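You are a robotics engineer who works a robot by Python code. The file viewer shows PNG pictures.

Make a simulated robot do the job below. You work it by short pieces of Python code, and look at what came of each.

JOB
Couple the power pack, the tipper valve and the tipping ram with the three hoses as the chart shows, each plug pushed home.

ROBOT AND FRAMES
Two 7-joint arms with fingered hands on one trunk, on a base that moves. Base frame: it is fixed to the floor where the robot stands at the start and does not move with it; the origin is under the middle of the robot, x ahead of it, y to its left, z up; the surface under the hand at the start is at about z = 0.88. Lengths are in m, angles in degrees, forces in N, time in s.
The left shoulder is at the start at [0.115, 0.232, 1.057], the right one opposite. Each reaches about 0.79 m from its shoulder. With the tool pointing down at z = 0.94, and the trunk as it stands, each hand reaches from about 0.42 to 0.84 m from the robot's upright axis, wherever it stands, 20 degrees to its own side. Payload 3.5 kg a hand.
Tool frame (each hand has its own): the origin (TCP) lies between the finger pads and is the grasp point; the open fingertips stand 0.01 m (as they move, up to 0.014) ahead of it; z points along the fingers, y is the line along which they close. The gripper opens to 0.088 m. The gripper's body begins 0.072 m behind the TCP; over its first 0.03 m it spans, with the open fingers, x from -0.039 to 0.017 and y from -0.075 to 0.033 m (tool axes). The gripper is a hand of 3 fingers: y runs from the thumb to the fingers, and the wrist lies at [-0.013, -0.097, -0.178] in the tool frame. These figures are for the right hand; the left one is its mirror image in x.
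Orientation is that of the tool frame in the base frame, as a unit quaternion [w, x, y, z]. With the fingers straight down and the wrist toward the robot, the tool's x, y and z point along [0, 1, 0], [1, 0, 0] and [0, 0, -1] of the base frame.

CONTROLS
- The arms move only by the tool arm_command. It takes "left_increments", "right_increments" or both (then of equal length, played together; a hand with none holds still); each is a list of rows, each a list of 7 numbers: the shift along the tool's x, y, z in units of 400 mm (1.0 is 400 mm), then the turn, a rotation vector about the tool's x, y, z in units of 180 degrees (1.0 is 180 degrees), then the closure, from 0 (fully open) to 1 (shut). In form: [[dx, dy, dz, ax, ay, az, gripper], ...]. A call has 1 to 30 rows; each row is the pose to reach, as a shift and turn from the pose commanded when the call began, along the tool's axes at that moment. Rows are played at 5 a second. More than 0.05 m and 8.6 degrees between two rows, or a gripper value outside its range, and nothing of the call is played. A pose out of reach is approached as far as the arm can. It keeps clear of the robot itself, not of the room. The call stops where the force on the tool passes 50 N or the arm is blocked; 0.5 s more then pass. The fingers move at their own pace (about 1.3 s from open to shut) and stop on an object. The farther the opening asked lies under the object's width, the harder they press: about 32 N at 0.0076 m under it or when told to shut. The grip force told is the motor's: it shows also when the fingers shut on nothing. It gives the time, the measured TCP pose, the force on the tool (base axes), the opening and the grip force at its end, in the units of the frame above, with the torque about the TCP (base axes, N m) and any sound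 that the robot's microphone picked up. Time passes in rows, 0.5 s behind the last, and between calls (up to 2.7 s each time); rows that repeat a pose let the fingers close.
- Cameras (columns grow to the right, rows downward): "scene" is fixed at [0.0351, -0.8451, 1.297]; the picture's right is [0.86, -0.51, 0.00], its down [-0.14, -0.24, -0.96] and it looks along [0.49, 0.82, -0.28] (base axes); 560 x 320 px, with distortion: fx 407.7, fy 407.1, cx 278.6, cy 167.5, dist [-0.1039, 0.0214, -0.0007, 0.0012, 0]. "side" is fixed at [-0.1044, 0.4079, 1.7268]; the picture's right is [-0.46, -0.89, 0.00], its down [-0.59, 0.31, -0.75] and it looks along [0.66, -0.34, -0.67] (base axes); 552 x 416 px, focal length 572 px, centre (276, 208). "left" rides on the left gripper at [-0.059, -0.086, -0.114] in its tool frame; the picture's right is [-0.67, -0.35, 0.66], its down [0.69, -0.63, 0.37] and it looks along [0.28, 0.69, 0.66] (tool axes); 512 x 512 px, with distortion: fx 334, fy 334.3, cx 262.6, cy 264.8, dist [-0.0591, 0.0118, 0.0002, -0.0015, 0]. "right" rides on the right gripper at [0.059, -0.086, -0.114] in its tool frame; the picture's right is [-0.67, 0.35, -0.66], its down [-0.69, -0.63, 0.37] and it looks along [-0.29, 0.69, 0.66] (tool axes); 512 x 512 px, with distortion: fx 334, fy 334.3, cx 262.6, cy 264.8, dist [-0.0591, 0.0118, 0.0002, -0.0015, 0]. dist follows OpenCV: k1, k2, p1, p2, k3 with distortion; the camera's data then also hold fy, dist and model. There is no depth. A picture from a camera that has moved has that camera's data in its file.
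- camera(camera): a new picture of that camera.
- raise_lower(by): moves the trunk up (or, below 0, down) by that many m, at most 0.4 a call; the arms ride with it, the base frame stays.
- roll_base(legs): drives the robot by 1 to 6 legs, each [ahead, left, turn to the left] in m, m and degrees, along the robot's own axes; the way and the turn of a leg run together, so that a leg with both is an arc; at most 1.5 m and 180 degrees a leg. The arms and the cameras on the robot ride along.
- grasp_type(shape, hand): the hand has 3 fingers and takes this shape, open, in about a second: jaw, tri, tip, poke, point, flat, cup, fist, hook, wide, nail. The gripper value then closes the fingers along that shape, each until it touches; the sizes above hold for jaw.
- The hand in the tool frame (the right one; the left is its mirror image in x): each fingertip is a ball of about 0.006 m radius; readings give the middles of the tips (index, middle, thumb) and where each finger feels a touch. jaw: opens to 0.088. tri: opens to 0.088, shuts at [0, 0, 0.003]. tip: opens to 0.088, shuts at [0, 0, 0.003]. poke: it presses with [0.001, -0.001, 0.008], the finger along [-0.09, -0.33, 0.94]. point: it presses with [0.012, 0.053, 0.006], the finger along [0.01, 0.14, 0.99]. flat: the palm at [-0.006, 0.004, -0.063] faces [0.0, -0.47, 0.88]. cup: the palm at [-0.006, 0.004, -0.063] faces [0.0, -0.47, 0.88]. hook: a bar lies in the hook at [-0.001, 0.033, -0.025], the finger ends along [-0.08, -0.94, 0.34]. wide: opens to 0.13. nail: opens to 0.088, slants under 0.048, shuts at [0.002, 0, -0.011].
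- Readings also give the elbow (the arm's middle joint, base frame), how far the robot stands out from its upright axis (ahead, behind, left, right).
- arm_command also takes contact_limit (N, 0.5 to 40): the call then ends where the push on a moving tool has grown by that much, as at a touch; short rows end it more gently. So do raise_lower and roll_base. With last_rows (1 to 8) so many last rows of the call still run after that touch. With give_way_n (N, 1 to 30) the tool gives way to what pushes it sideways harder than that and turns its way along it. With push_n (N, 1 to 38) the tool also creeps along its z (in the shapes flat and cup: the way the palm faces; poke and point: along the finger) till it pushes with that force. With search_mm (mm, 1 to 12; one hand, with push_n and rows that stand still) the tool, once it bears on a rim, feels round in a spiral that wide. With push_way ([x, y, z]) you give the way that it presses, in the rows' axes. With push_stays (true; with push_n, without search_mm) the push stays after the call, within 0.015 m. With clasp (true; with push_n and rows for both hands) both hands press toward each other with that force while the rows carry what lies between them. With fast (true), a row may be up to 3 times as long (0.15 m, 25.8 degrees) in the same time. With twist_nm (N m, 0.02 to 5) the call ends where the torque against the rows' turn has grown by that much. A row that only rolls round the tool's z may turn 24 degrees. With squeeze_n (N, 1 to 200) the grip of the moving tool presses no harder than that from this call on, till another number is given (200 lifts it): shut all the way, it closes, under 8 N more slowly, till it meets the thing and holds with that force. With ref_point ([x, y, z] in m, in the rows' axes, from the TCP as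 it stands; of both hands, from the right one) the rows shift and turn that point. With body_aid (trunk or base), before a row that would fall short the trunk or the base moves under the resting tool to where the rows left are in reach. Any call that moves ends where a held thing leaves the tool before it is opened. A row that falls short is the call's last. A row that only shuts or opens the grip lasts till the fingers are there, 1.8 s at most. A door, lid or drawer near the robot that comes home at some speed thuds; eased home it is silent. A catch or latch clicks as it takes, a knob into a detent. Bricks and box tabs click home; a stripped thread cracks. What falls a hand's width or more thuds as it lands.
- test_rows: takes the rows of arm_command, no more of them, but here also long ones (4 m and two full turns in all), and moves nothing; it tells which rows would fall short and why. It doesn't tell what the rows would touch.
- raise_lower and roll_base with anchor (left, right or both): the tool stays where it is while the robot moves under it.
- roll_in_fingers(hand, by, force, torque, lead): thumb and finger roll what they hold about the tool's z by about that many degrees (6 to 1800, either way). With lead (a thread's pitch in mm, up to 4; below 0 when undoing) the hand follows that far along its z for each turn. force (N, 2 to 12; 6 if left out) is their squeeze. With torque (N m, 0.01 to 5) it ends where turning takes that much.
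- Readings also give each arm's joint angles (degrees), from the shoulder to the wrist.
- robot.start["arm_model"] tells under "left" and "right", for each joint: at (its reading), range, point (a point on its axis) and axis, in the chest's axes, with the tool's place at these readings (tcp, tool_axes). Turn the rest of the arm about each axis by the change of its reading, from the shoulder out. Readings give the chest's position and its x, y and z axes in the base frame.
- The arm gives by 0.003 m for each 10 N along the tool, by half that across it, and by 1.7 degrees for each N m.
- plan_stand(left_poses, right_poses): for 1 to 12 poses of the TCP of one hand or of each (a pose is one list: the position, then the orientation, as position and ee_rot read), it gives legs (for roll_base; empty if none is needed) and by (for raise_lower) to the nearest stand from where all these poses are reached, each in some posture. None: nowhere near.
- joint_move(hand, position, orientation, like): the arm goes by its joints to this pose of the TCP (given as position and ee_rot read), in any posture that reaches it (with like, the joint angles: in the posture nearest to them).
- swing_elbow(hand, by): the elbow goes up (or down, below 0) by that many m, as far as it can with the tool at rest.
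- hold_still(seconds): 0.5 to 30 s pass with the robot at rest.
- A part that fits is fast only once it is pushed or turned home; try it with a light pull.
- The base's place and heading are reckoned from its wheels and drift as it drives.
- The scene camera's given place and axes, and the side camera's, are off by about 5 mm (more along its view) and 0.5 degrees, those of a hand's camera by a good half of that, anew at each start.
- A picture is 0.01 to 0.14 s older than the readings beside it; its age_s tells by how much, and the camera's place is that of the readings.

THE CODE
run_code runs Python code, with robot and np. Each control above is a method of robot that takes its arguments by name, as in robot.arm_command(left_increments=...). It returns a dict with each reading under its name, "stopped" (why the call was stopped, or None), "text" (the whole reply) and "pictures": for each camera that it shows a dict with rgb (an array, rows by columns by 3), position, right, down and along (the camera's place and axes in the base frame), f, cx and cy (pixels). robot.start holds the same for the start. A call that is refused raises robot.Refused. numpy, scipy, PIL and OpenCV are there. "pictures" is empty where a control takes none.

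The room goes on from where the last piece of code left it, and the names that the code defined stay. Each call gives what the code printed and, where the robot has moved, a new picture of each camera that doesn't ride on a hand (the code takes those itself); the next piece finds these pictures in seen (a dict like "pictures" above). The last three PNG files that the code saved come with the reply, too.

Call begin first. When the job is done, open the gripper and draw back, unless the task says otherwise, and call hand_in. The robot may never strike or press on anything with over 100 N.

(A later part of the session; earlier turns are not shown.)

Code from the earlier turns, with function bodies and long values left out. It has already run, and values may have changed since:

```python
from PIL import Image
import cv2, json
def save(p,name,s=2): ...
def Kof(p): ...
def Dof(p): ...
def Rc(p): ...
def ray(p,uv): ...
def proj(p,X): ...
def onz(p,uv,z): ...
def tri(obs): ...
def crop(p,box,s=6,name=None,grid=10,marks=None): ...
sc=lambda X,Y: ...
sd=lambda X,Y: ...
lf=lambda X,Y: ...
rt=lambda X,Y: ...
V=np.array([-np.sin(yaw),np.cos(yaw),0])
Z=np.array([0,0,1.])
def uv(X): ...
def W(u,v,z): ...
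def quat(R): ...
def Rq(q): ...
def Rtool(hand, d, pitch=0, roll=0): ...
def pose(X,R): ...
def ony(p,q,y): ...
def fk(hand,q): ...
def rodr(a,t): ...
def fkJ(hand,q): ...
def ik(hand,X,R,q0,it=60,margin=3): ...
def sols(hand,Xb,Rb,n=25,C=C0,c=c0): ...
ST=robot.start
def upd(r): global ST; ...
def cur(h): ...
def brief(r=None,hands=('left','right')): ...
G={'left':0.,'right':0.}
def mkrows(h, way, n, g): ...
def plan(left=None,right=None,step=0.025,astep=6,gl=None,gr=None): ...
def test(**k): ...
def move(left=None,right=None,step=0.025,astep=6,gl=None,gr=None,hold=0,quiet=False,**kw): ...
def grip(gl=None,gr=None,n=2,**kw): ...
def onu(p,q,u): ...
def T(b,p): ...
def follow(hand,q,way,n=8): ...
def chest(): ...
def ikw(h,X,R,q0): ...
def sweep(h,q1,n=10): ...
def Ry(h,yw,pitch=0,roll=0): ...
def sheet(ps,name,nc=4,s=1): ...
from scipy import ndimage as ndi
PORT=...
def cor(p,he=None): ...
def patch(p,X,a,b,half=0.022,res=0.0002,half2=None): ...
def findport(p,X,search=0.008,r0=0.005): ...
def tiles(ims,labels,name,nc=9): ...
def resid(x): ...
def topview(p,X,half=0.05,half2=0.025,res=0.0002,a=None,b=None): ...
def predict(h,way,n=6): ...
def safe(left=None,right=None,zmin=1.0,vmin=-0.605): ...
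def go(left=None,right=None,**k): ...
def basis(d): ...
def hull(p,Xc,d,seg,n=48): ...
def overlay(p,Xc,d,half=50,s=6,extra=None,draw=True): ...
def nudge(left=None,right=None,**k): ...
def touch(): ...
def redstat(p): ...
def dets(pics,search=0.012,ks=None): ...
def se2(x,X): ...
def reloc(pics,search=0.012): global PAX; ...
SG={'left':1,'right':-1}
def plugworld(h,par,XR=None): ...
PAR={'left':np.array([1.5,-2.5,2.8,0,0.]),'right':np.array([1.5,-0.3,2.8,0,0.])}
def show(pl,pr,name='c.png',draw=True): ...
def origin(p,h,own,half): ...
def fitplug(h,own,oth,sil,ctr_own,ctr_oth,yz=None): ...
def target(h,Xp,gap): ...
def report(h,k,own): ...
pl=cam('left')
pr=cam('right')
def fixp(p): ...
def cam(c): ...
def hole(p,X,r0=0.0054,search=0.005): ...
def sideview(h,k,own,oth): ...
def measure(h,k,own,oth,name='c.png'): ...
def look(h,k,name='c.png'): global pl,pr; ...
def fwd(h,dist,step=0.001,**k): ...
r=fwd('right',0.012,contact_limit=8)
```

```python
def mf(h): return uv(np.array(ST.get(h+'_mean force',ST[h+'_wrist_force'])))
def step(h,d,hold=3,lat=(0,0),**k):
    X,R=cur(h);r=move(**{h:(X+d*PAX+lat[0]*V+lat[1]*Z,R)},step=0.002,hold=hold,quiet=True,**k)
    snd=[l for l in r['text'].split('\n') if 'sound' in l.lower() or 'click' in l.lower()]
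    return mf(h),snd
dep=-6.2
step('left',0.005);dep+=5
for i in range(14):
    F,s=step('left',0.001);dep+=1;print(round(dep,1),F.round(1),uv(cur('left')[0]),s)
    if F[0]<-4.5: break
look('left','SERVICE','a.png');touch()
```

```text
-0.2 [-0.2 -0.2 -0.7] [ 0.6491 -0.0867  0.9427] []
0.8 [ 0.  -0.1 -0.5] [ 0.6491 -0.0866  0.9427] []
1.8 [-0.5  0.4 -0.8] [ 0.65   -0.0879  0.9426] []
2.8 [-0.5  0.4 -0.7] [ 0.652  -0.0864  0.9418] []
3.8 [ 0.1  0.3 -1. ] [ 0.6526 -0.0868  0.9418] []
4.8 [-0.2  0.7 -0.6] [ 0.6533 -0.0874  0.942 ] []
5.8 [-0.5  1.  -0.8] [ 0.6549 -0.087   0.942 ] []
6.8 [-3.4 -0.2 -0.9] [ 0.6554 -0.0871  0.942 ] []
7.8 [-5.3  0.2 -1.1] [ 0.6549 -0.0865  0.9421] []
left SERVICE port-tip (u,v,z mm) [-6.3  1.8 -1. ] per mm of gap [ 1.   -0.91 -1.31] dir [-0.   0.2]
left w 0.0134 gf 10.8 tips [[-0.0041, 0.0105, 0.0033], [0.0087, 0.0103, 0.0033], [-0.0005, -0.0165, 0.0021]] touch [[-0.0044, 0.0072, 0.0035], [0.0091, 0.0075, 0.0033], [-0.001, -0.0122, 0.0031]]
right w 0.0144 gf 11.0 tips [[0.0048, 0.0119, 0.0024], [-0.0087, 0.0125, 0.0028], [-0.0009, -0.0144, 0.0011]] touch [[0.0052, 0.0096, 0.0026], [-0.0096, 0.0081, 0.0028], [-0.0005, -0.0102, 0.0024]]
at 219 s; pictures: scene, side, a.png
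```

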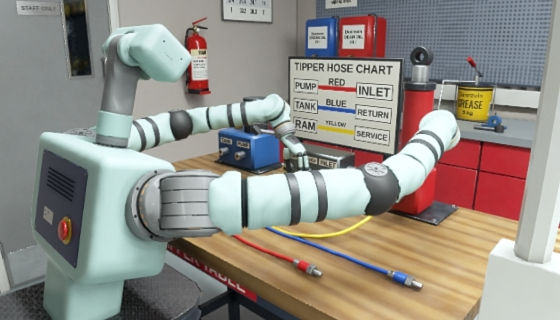

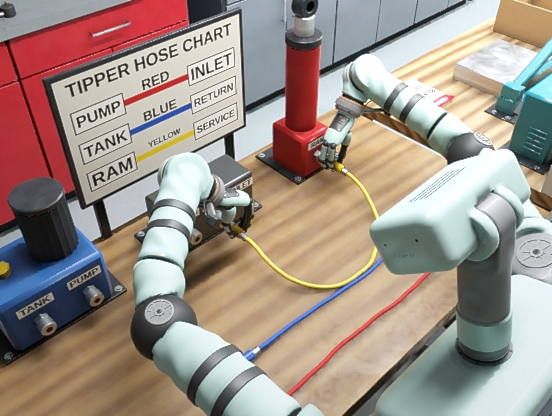

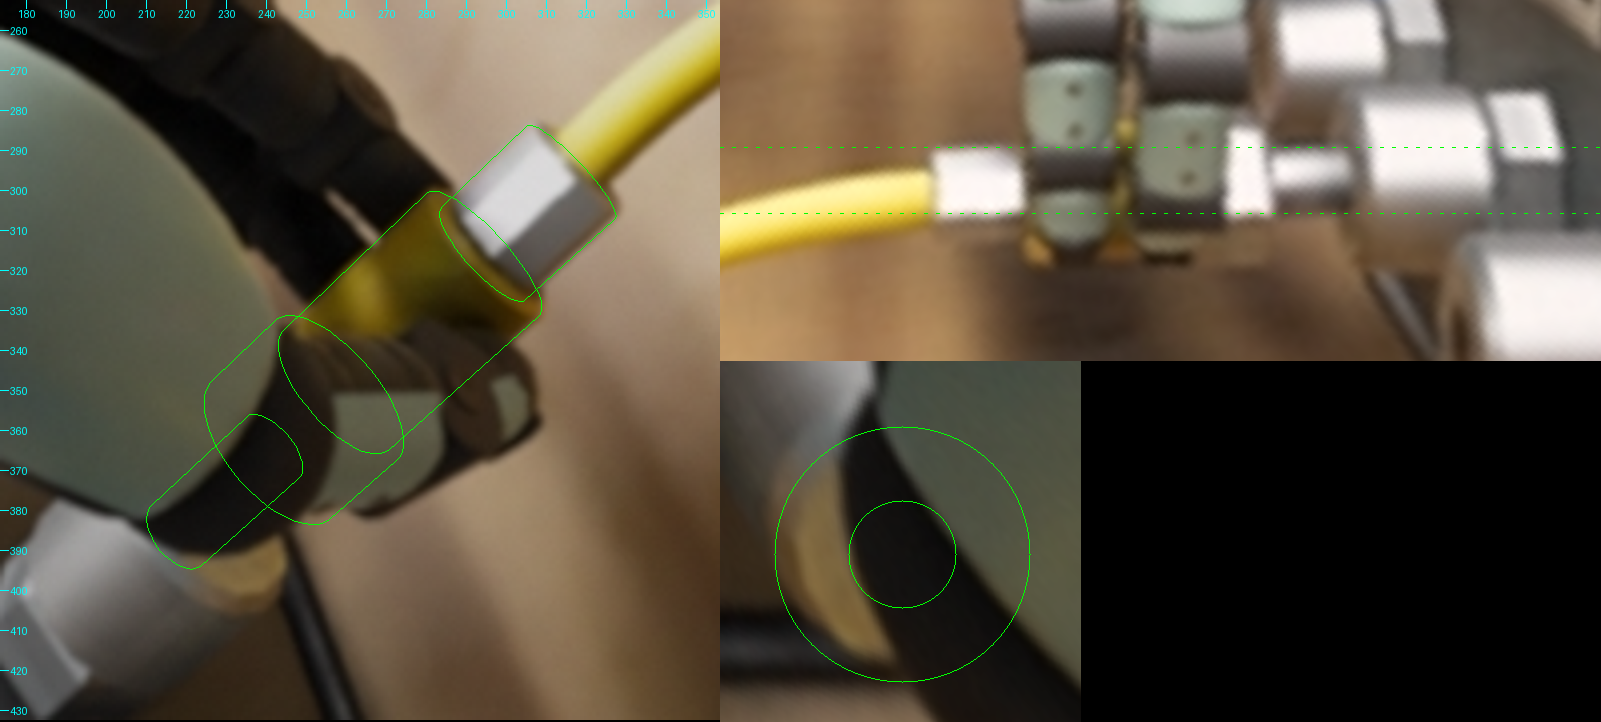

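```python
def rear(h,col):
    # position (mm) along the plug axis, relative to the model, of the body's rear rim in the own camera
    p=cam(h);c,d=plugworld(h,PAR[h],(p['X'],p['R']));q=cor(p);n=q['position']-c;n-=(n@d)*d;n/=np.linalg.norm(n)
    side=np.cross(n,d)*(-SG[h]);ss=np.arange(-0.045,0.005,0.0002)
    px=proj(q,c+np.outer(ss,d)+0.007*n).astype(np.float32)
    a=cv2.remap(p['rgb'],px[None,:,0],px[None,:,1],cv2.INTER_LINEAR)[0].astype(float)
    sat=(a.max(1)-a.min(1))/(a.max(1)+10);m=ndi.uniform_filter1d((sat<0.3).astype(float),9)>0.5
    lab,k=ndi.label(m)
    if k==0: return None
    j=np.argmax([(lab==i).sum() for i in range(1,k+1)])+1;s=ss[lab==j]
    return round(s[0]*1e3,1),round(s[-1]*1e3,1)
print(rear('left','y'),rear('right','y'))
grip(gl=1,n=3,squeeze_n=200);print(mf('left'),rear('left','y'))
for i in range(14):
    F,s=step('left',0.001,hold=2);dep+=1;rr=rear('left','y');print(round(dep,1),F.round(1),uv(cur('left')[0]),s,rr)
    if F[0]<-22 or s or (rr and rr[0]<-31): break
look('left','SERVICE','a.png');touch()
```

```text
(np.float64(-27.6), np.float64(-14.2)) (np.float64(-36.8), np.float64(-23.4))
[-4.1681  1.0313 -0.85  ] (np.float64(-28.0), np.float64(-14.6))
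8.8 [-4.4  1.4 -0.6] [ 0.6545 -0.0871  0.9425] [] (np.float64(-28.2), np.float64(-14.8))
9.8 [-6.1  0.6 -0.6] [ 0.6562 -0.088   0.9423] [] (np.float64(-28.4), np.float64(-15.2))
10.8 [-7.2  1.4 -0.6] [ 0.6565 -0.0882  0.9419] [] (np.float64(-28.8), np.float64(-15.4))
11.8 [-8.5  1.4 -0.6] [ 0.6581 -0.0876  0.9413] [] (np.float64(-29.2), np.float64(-15.8))
12.8 [-10.1   1.2  -0.2] [ 0.6586 -0.0875  0.9411] [] (np.float64(-29.4), np.float64(-16.0))
13.8 [-7.7  1.6 -0.4] [ 0.6605 -0.0882  0.9426] [] (np.float64(-29.0), np.float64(-15.6))
14.8 [-7.2  1.9 -0.7] [ 0.6607 -0.0876  0.9419] [] (np.float64(-28.6), np.float64(-15.4))
15.8 [-7.8  1.6 -0.6] [ 0.6617 -0.0879  0.9421] [] (np.float64(-28.8), np.float64(-15.4))
16.8 [-9.7  1.3 -0.2] [ 0.662  -0.0878  0.9421] [] (np.float64(-29.0), np.float64(-15.6))
17.8 [-11.5   2.3   0.2] [ 0.6636 -0.0885  0.942 ] [] (np.float64(-29.4), np.float64(-15.8))
18.8 [-13.4   3.1   0. ] [ 0.6636 -0.0876  0.9428] [] (np.float64(-29.4), np.float64(-16.0))
19.8 [-16.8   4.1   0.1] [ 0.6634 -0.0873  0.942 ] [] (np.float64(-29.8), np.float64(-16.4))
20.8 [-16.    3.2  -0.2] [ 0.6652 -0.0889  0.9428] [] (np.float64(-31.4), np.float64(-18.0))
left SERVICE port-tip (u,v,z mm) [-17.8   6.3   4.8] per mm of gap [ 1.   -1.   -1.44] dir [-0.2 -0.1]
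left w 0.0087 gf 32.1 tips [[-0.0065, 0.0099, 0.0045], [0.007, 0.01, 0.0029], [-0.0039, -0.0149, 0.0023]] touch [[-0.0056, 0.0073, 0.0028], [0.007, 0.0058, 0.0035], [-0.0049, -0.012, 0.0025]]
right w 0.0143 gf 11.3 tips [[0.0034, 0.0124, 0.0029], [-0.0095, 0.0123, 0.0031], [-0.0009, -0.0144, 0.0011]] touch [[0.0051, 0.0085, 0.0026], [-0.0102, 0.0089, 0.0032], [0.0005, -0.0111, 0.0023]]
at 229 s; pictures: scene, side, a.png
```

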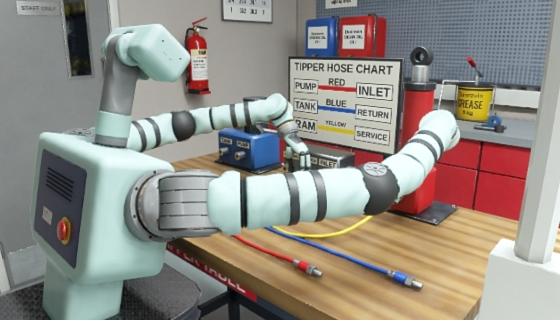

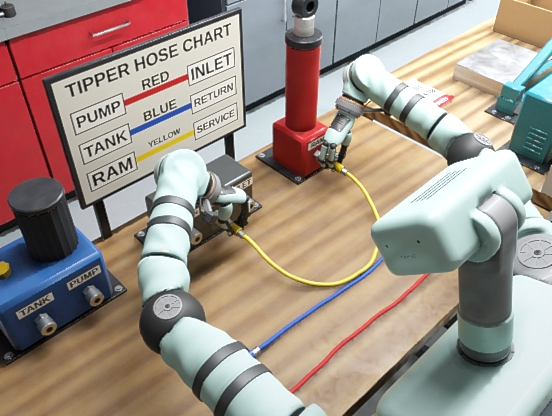

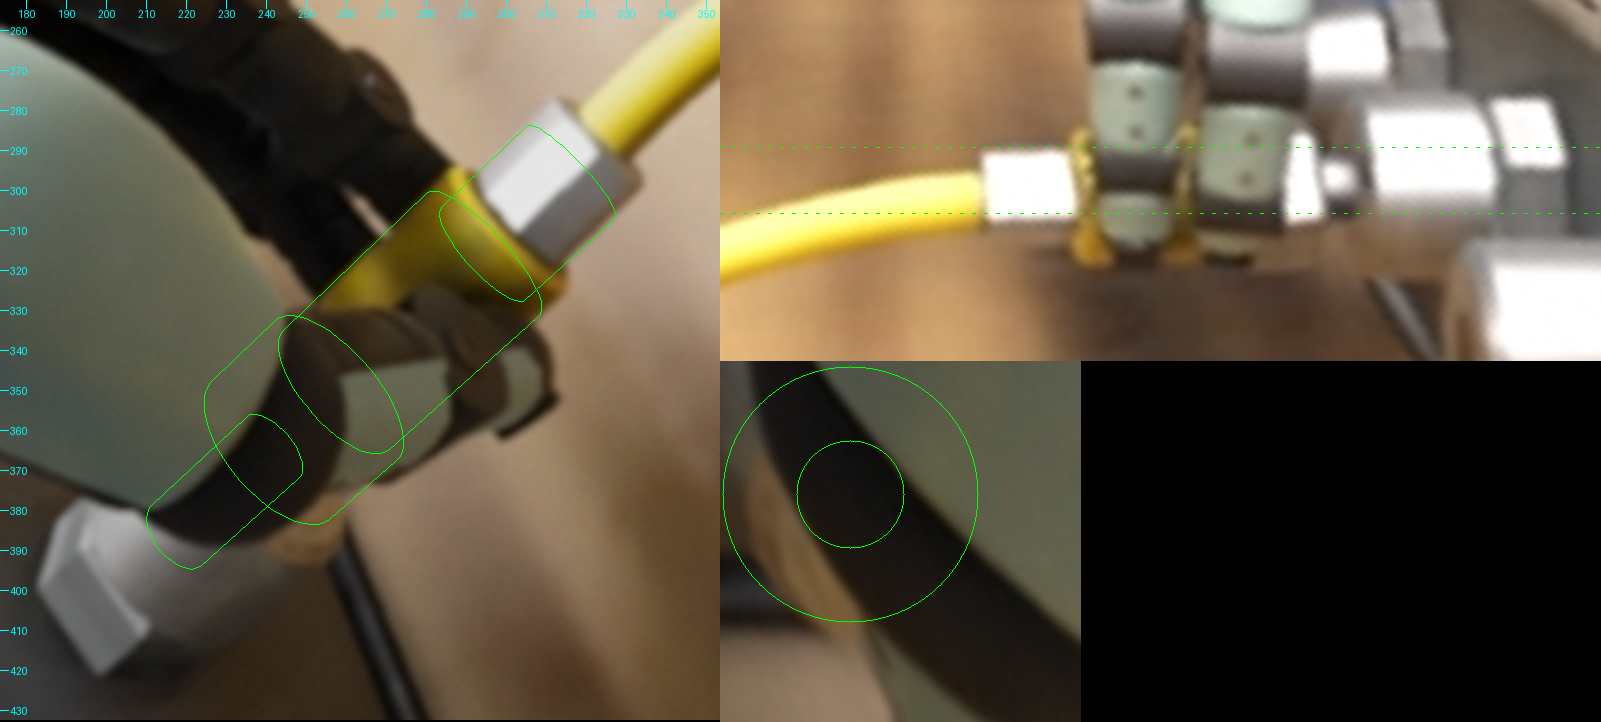

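```python
print([k for k in ST.keys() if not k.startswith(('left','right'))],ST.get('stops so far'))
for i in range(8):
    F,s=step('left',-0.001,hold=2);print(F.round(1),s)
    if F[0]>-2.5: break
grip(gl=0.58,n=3);touch()
look('left','SERVICE','a.png')
nudge(left=(-0.01,0,0.05),step=0.008)
r=upd(robot.grasp_type(shape='tip',hand='left'));G['left']=0;touch()
for g in [0.55,0.7,0.85]:
    grip(gl=g,n=3,squeeze_n=11);print(g,ST['left_gripper_width'],ST['left_fingertips'])
pl=cam('left');pr=cam('right');sheet([pl,pr],'b.png',2,1.5)
```

```text
['stopped', 'text', 'time_s', 'trunk travel left (down, up)', 'robot x, y, heading', 'stands out', 'chest position', 'chest axes', 'stops so far', 'pictures'] 1
[-9.2  3.2  0.5] []
[-5.8  1.8  0.7] []
[-5.3  1.   0.4] []
[-3.5  1.3  0.3] []
[-1.4  0.7  0.3] []
left w 0.0373 gf 0.1 tips [[-0.0048, 0.0237, 0.0028], [0.0086, 0.0248, 0.0036], [-0.0003, -0.0252, 0.0021]] touch None
right w 0.0146 gf 11.0 tips [[0.0053, 0.0121, 0.0026], [-0.0089, 0.0121, 0.0028], [0.0, -0.0145, 0.0017]] touch [[0.0052, 0.0082, 0.0026], [-0.0089, 0.0083, 0.0028], [0.0004, -0.0116, 0.0025]]
left SERVICE port-tip (u,v,z mm) [-16.2  -0.3  -4.5] per mm of gap [ 1.   -1.05 -1.51] dir [-0.1  0.1]
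t 236.4 stopped: None base [0.064, -0.0443, 16.2]
  left uvz [ 0.6538 -0.0862  0.9933] F(uvz) [ 0.5 -0.2  0.1] T [-0.01  0.03  0.  ] w 0.0373 gf 0.0 q [110.0, 34.1, -65.1, 57.2, 144.8, -91.0, -16.8] elb [0.46  0.197 1.109]
left w 0.0828 gf 0.1 tips [[0.0, 0.0475, 0.0014], [0.0071, -0.003, -0.0375], [-0.0013, -0.0489, 0.0022]] touch None
right w 0.0144 gf 11.7 tips [[0.0053, 0.0121, 0.0026], [-0.0085, 0.0129, 0.0037], [0.0, -0.0145, 0.0017]] touch [[0.0052, 0.0087, 0.0023], [-0.0086, 0.0084, 0.004], [0.0002, -0.0107, 0.0025]]
0.55 0.0395 [[-0.0004, 0.0252, 0.0033], [0.0062, -0.0026, -0.0387], [0.0002, -0.0258, 0.0029]]
0.7 0.0248 [[-0.0004, 0.0189, 0.0026], [0.0062, -0.0026, -0.0387], [-0.0003, -0.0186, 0.0024]]
0.85 0.0099 [[-0.0006, 0.0121, 0.0042], [0.007, -0.0033, -0.0402], [0.0005, -0.0135, 0.0032]]
at 242 s; pictures: scene, side, a.png, b.png
```

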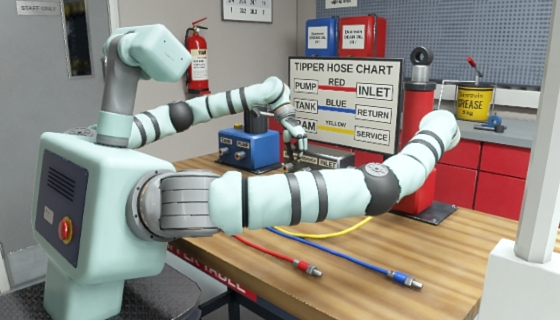

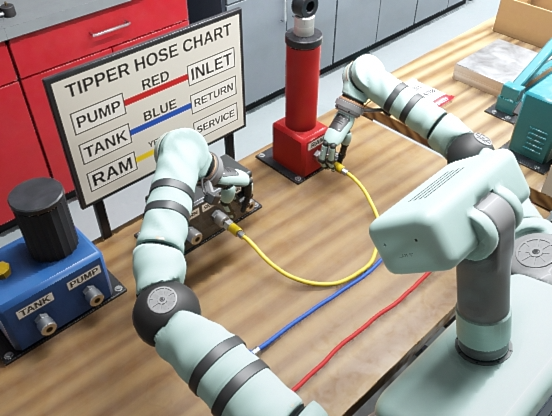

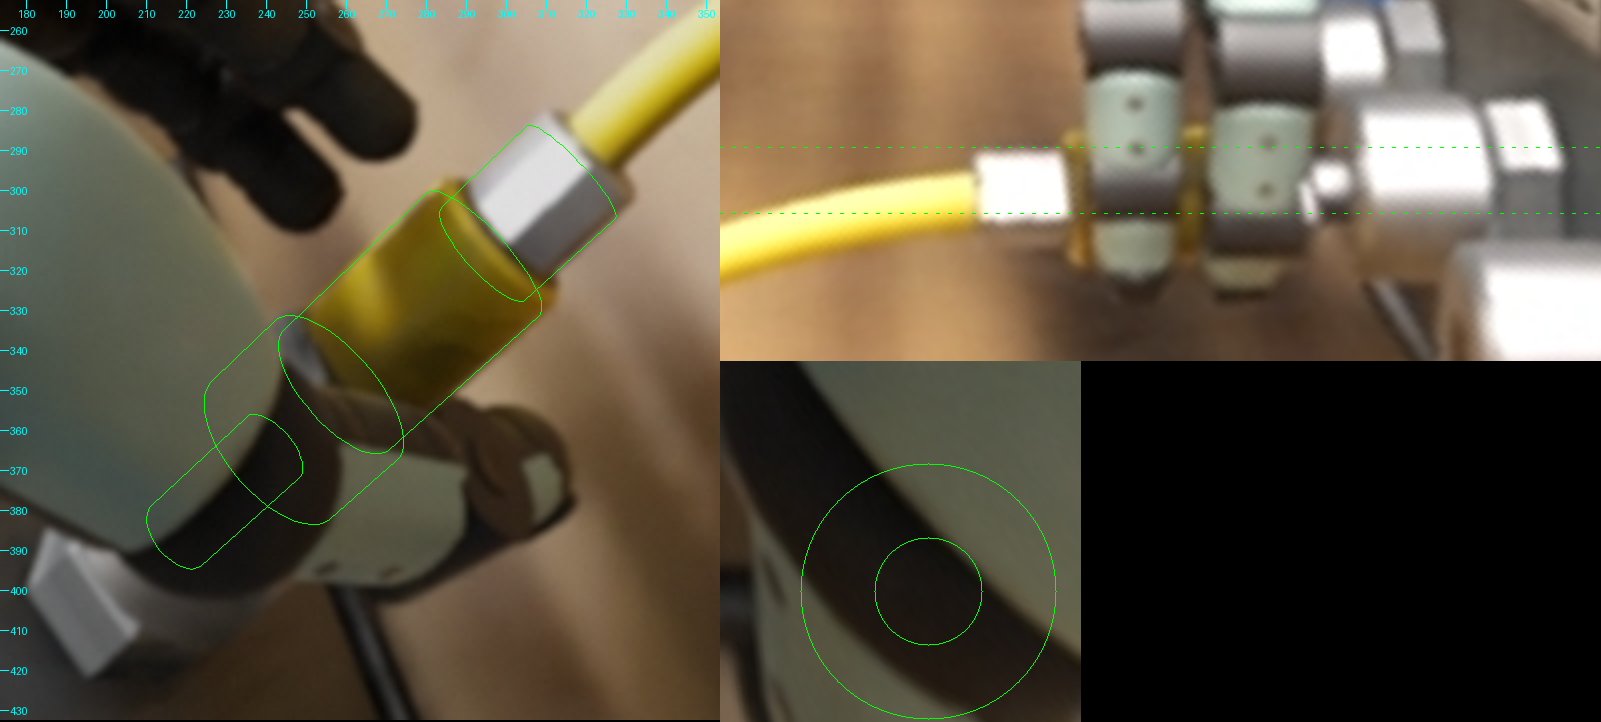

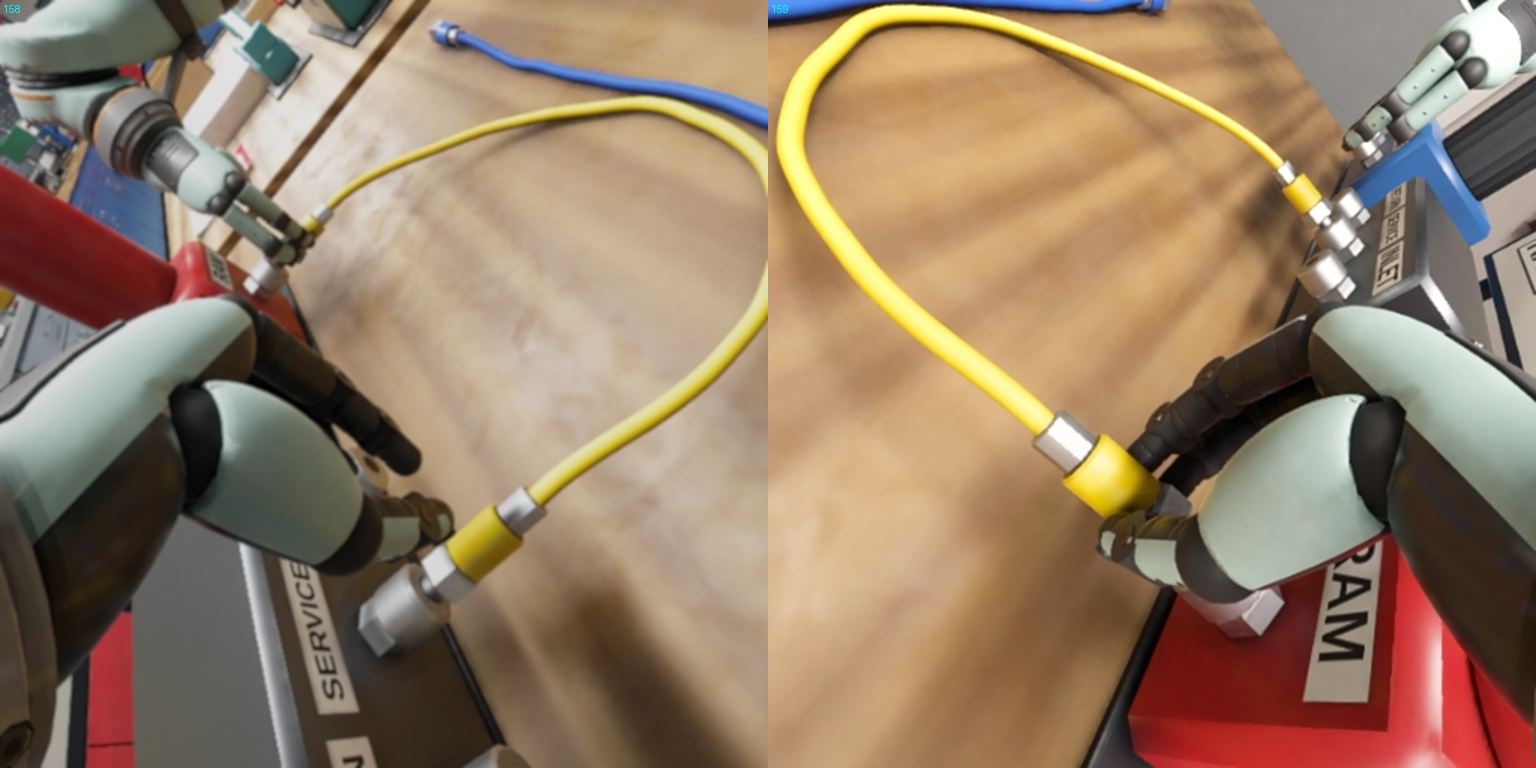

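```python
def seated(k,gap): return PORT[k]-(gap+0.024)*PAX,PAX
grip(gl=0.6,n=2)
Xp=PORT['SERVICE']-(0.004+0.036+0.008)*PAX+0.0022*Z-0.001*V
go(left=(Xp+0.02*Z,Rtool('left',PAX)),step=0.008)
move(left=(Xp,Rtool('left',PAX)),step=0.003,contact_limit=3);touch()
pl=cam('left');pr=cam('right')
def fig(h,k,gap,name='a.png'):
    own,oth=(pl,pr) if h=='left' else (pr,pl)
    a=overlay(own,*seated(k,gap),90,4,extra=own['X']+0.003*own['R'][:,2]);b=sideview(h,k,own,oth)
    o=Image.new('RGB',(720+b.shape[1],720));o.paste(Image.fromarray(a),(0,0));o.paste(Image.fromarray(b),(720,0));o.save(name)
fig('left','SERVICE',0.004)
```

```text
left pred elbow min [0.461 0.198 1.093] max [0.461 0.214 1.105] margin 20 err 0.0001 q [106.  37. -66.  65. 139. -84. -16.]
t 244.2 stopped: None base [0.064, -0.0443, 16.2]
  left uvz [ 0.6452 -0.0863  0.9629] F(uvz) [ 0.5 -1.4  0.4] T [ 0.01 -0.01  0.01] w 0.0318 gf 0.1 q [107.6, 37.7, -68.1, 66.4, 140.4, -82.3, -16.4] elb [0.459 0.217 1.099]
t 245.9 stopped: None base [0.064, -0.0443, 16.2]
  left uvz [ 0.6459 -0.0852  0.9453] F(uvz) [-0.2  0.2 -1.1] T [ 0.02  0.02 -0.05] w 0.0318 gf 0.1 q [105.8, 37.8, -68.2, 67.6, 138.3, -80.7, -17.2] elb [0.46  0.224 1.084]
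left w 0.0318 gf 0.1 tips [[0.0, 0.0236, 0.0037], [0.0074, -0.0029, -0.0392], [0.0001, -0.024, 0.0033]] touch None
right w 0.0144 gf 11.0 tips [[0.0053, 0.0121, 0.0026], [-0.0101, 0.0109, 0.003], [0.0, -0.0145, 0.0017]] touch [[0.0055, 0.0079, 0.0027], [-0.0092, 0.0077, 0.0028], [-0.0002, -0.0114, 0.0015]]
at 246 s; pictures: scene, side, a.png
```

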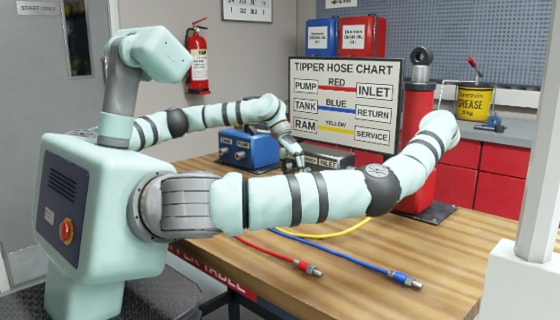

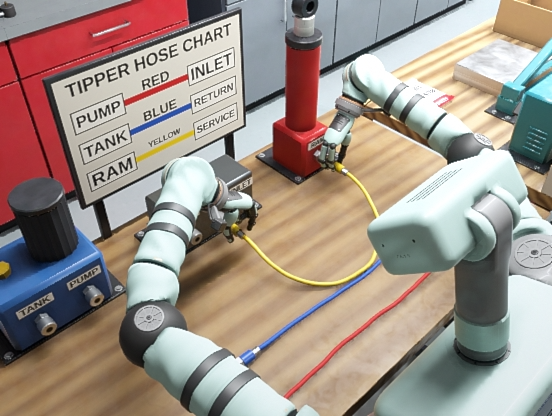

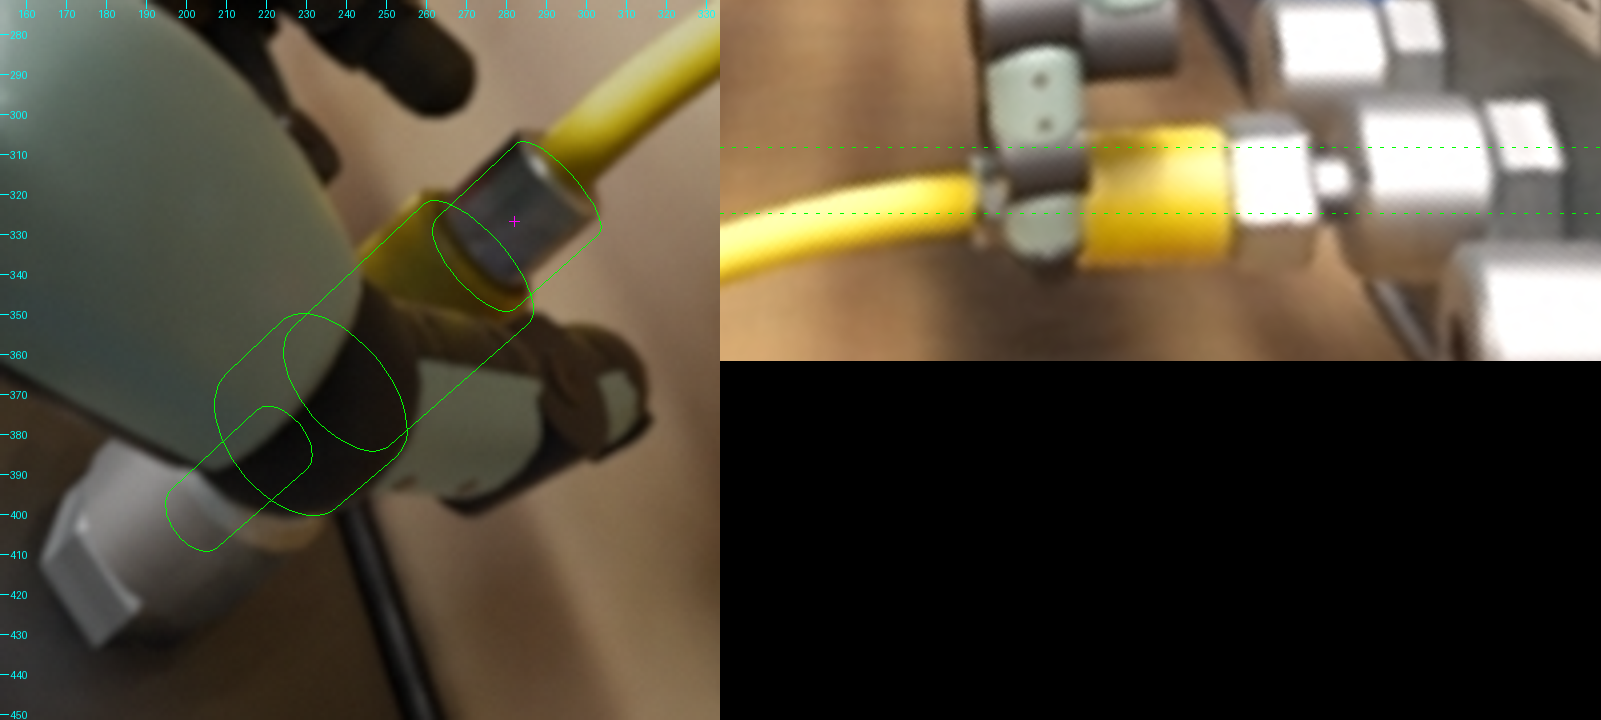

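```python
def extra(r):
    known=('time_s','left_','right_','trunk travel','robot x','stands out','chest ','stops so far','right joints','left joints')
    return [l for l in r['text'].split('\n') if l and not l.startswith(known)]
grip(gl=1,n=4,squeeze_n=20);touch();print(mf('left'))
for i in range(14):
    F,s=step('left',0.001,hold=2);print(i,F.round(1),uv(cur('left')[0]),extra(ST),ST['left_gripper_width'],np.array(ST['left_fingertips'])[[0,2]].round(4).tolist())
    if F[0]<-28 or extra(ST) or ST['left_gripper_width']>0.0125: break
pl=cam('left');pr=cam('right');fig('left','SERVICE',0.0)
```

```text
left w 0.0055 gf 16.7 tips [[-0.0013, 0.0065, 0.0028], [0.0071, -0.002, -0.048], [-0.0004, -0.0095, 0.0022]] touch [[-0.0006, 0.0046, 0.004], None, [-0.0013, -0.0062, 0.004]]
right w 0.0126 gf 10.9 tips [[0.0046, 0.0109, 0.0033], [-0.0088, 0.0124, 0.0036], [0.0, -0.0147, 0.0027]] touch [[0.0054, 0.0075, 0.0029], [-0.0093, 0.0086, 0.0034], [0.0014, -0.0108, 0.0027]]
[-0.1446 -0.2807  1.21  ]
0 [-2.9  0.9  2.1] [ 0.6472 -0.0842  0.9452] [] 0.0045 [[-0.0013, 0.0065, 0.0028], [-0.0016, -0.0091, 0.0026]]
1 [-4.7 -0.1  3.7] [ 0.6474 -0.0841  0.9452] [] 0.0045 [[-0.0013, 0.0065, 0.0028], [-0.0016, -0.0091, 0.0026]]
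2 [-6.7  0.5  3.5] [ 0.6469 -0.0853  0.9457] [] 0.0045 [[-0.0013, 0.0065, 0.0028], [-0.0018, -0.009, 0.002]]
3 [-9.2 -0.3  3.3] [ 0.6473 -0.0854  0.9459] [] 0.0045 [[-0.0013, 0.0065, 0.0028], [-0.0018, -0.009, 0.002]]
4 [-12.4   1.    3.3] [ 0.6483 -0.0858  0.9452] [] 0.0043 [[-0.0006, 0.0055, 0.003], [-0.0018, -0.009, 0.002]]
5 [-13.6  -0.8   3. ] [ 0.6483 -0.0856  0.9452] [] 0.0042 [[-0.0006, 0.0055, 0.003], [-0.0018, -0.009, 0.002]]
6 [-15.7   0.2   2.6] [ 0.6485 -0.0858  0.9453] [] 0.0042 [[-0.0006, 0.0055, 0.003], [-0.0018, -0.009, 0.002]]
7 [-18.   -0.4   2.6] [ 0.6499 -0.0862  0.9457] [] 0.0041 [[-0.0011, 0.0064, 0.0026], [-0.0025, -0.0089, 0.0018]]
8 [-21.2  -0.9   2. ] [ 0.6504 -0.0864  0.9459] [] 0.0042 [[-0.0011, 0.0064, 0.0026], [-0.0025, -0.0089, 0.0018]]
9 [-22.1  -0.5   3.6] [ 0.6498 -0.0869  0.946 ] [] 0.0042 [[-0.0011, 0.0064, 0.0026], [-0.0025, -0.0089, 0.0018]]
10 [-23.7  -0.4   3.4] [ 0.6502 -0.0869  0.9461] [] 0.0042 [[-0.0011, 0.0064, 0.0026], [-0.0045, -0.0094, 0.0022]]
11 [-24.9  -1.8   2.6] [ 0.6495 -0.0868  0.9462] [] 0.0042 [[-0.0011, 0.0064, 0.0026], [-0.0045, -0.0094, 0.0022]]
12 [-27.1  -0.9   3. ] [ 0.6499 -0.0871  0.9461] [] 0.0042 [[-0.0011, 0.0064, 0.0026], [-0.0045, -0.0094, 0.0022]]
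13 [-31.   -0.7   2.9] [ 0.6514 -0.0876  0.9471] [] 0.0042 [[-0.0011, 0.0064, 0.0026], [-0.0045, -0.0094, 0.0022]]
at 258 s; pictures: scene, side, a.png
```

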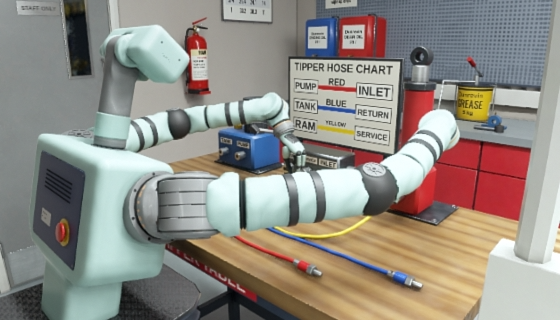

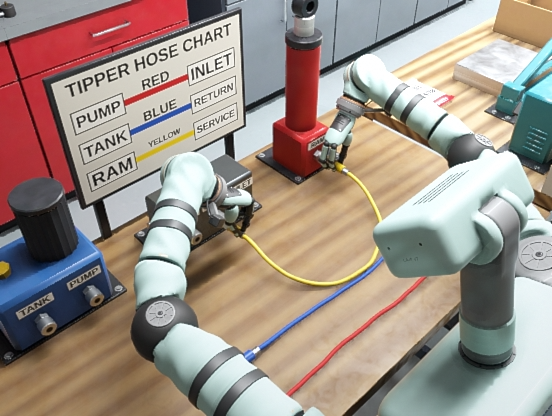

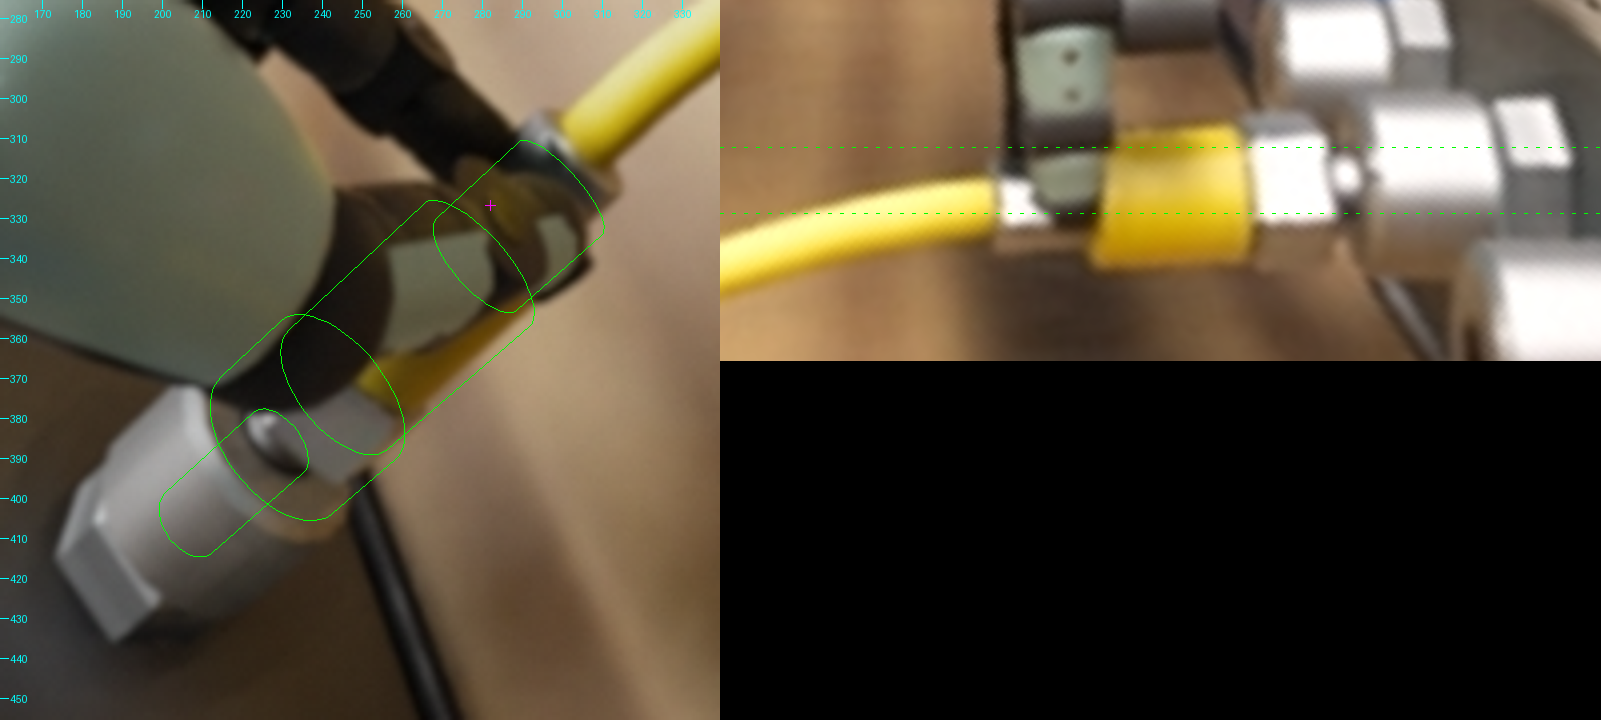

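```python
for i in range(3):
    F,s=step('left',-0.001,hold=2);print('back',F.round(1))
for i in range(6):
    F,s=step('left',0,lat=(0,0.001),hold=2);print('up',i,F.round(1),uv(cur('left')[0]),extra(ST),ST['left_gripper_width'])
    if F[2]<-2.5: break
touch()
pl=cam('left');pr=cam('right');fig('left','SERVICE',0.0)
```

```text
back [-26.9  -1.2   3.6]
back [-24.   -0.8   3.8]
back [-19.4  -1.    4.6]
up 0 [-20.7  -2.2   2.1] [ 0.6506 -0.0875  0.9473] [] 0.0042
up 1 [-20.8  -2.5   3.7] [ 0.6505 -0.0874  0.9495] [] 0.0049
up 2 [-18.2  -1.8   2.3] [ 0.6503 -0.0875  0.9498] [] 0.0037
up 3 [-20.1  -1.3   2. ] [ 0.6516 -0.0875  0.9502] [] 0.0024
up 4 [-20.8  -0.6   0.2] [ 0.6516 -0.0876  0.9507] [] 0.0033
up 5 [-19.5  -1.3   0.2] [ 0.6503 -0.0866  0.9514] [] 0.0041
left w 0.0041 gf 5.1 tips [[-0.0015, 0.0024, 0.0021], [0.0067, -0.003, -0.0442], [-0.0027, -0.0065, 0.0016]] touch [[-0.0001, 0.0026, 0.0071], None, [0.0, -0.0073, 0.0055]]
right w 0.0139 gf 11.1 tips [[0.0053, 0.0118, 0.003], [-0.0086, 0.0122, 0.003], [0.0002, -0.0152, 0.0018]] touch [[0.0046, 0.0077, 0.0023], [-0.0088, 0.0083, 0.003], [0.0007, -0.0107, 0.0031]]
at 267 s; pictures: scene, side, a.png
```

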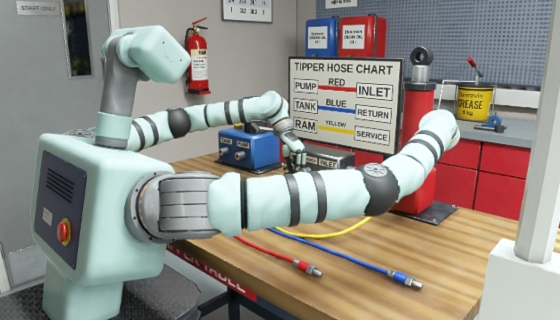

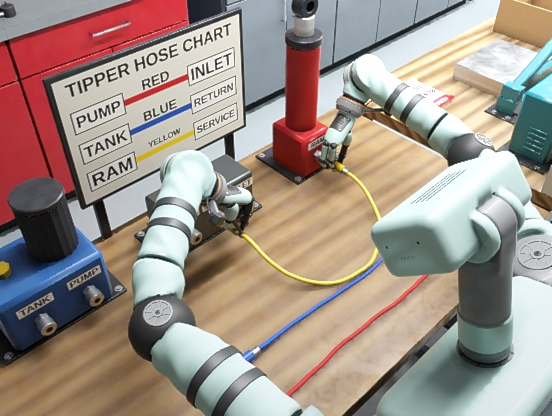

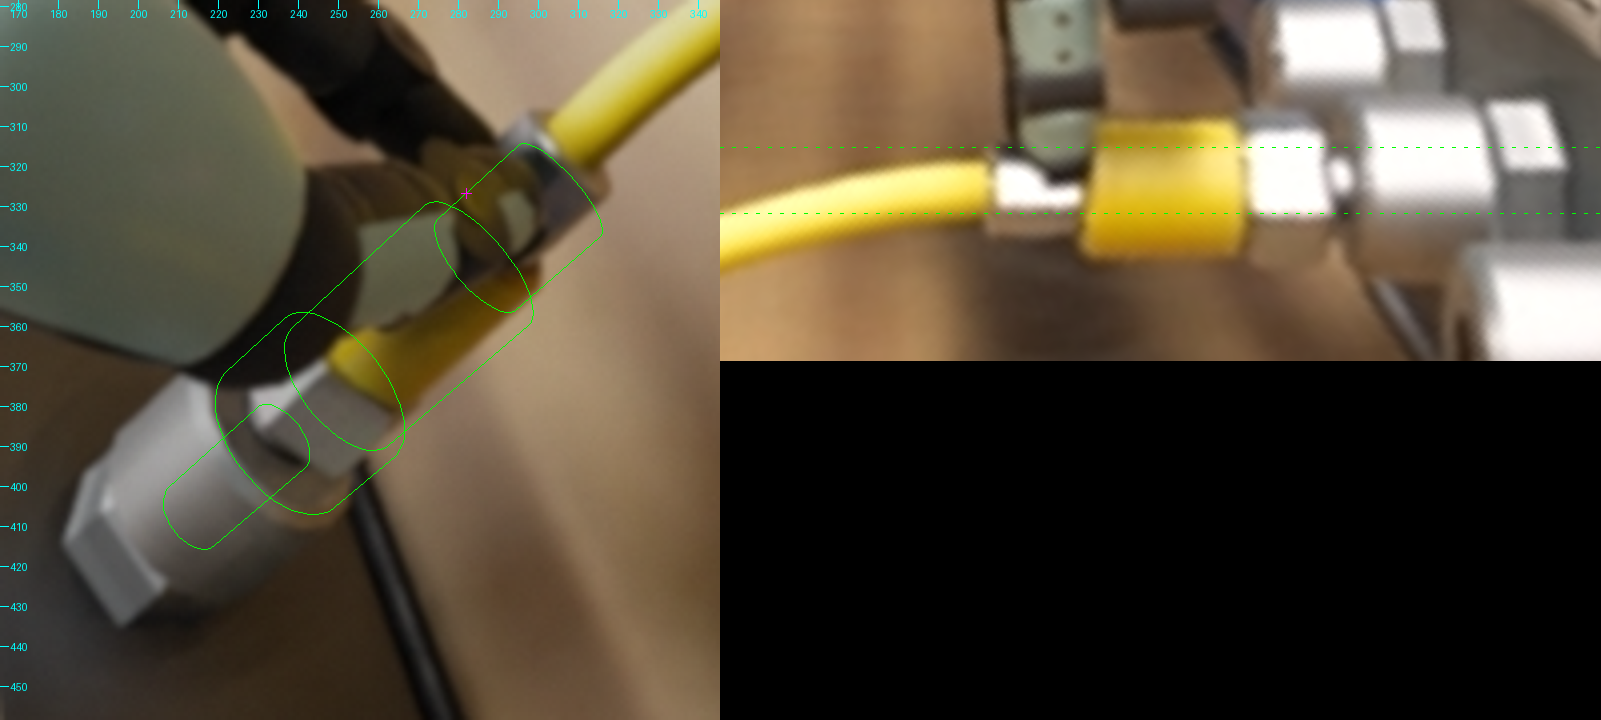

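```python
for i in range(8):
    F,s=step('left',-0.002,hold=1)
    if F[0]>-1.5: break
grip(gl=0.6,n=3)
Xp=PORT['SERVICE']-(0.002+0.036+0.008)*PAX-0.0003*Z-0.0015*V
move(left=(Xp,Rtool('left',PAX)),step=0.003,contact_limit=3)
pl=cam('left');pr=cam('right');fig('left','SERVICE',0.002,'a.png')
grip(gl=1,n=4,squeeze_n=14);touch();print(mf('left'))
pl=cam('left');pr=cam('right');fig('left','SERVICE',0.002,'b.png')
```

```text
t 274.1 stopped: None base [0.064, -0.0443, 16.2]
  left uvz [ 0.6465 -0.0866  0.9413] F(uvz) [-0.5 -0.1  0.5] T [0.01 0.05 0.  ] w 0.0347 gf 0.1 q [105.0, 37.1, -67.4, 67.0, 137.8, -81.1, -17.2] elb [0.459 0.219 1.082]
left w 0.0062 gf 13.8 tips [[-0.0006, 0.0072, 0.004], [0.0075, -0.0022, -0.0473], [0.001, -0.0106, 0.0019]] touch [[-0.0014, 0.0045, 0.0021], None, [0.0012, -0.0076, -0.0015]]
right w 0.0146 gf 10.7 tips [[0.0053, 0.0118, 0.003], [-0.0104, 0.0118, 0.0023], [-0.0002, -0.0147, 0.0018]] touch [[0.0047, 0.0074, 0.0032], [-0.0093, 0.0084, 0.0029], [0.0, -0.0112, 0.0027]]
[-0.3781  0.3815  0.24  ]
at 277 s; pictures: scene, side, a.png, b.png
```

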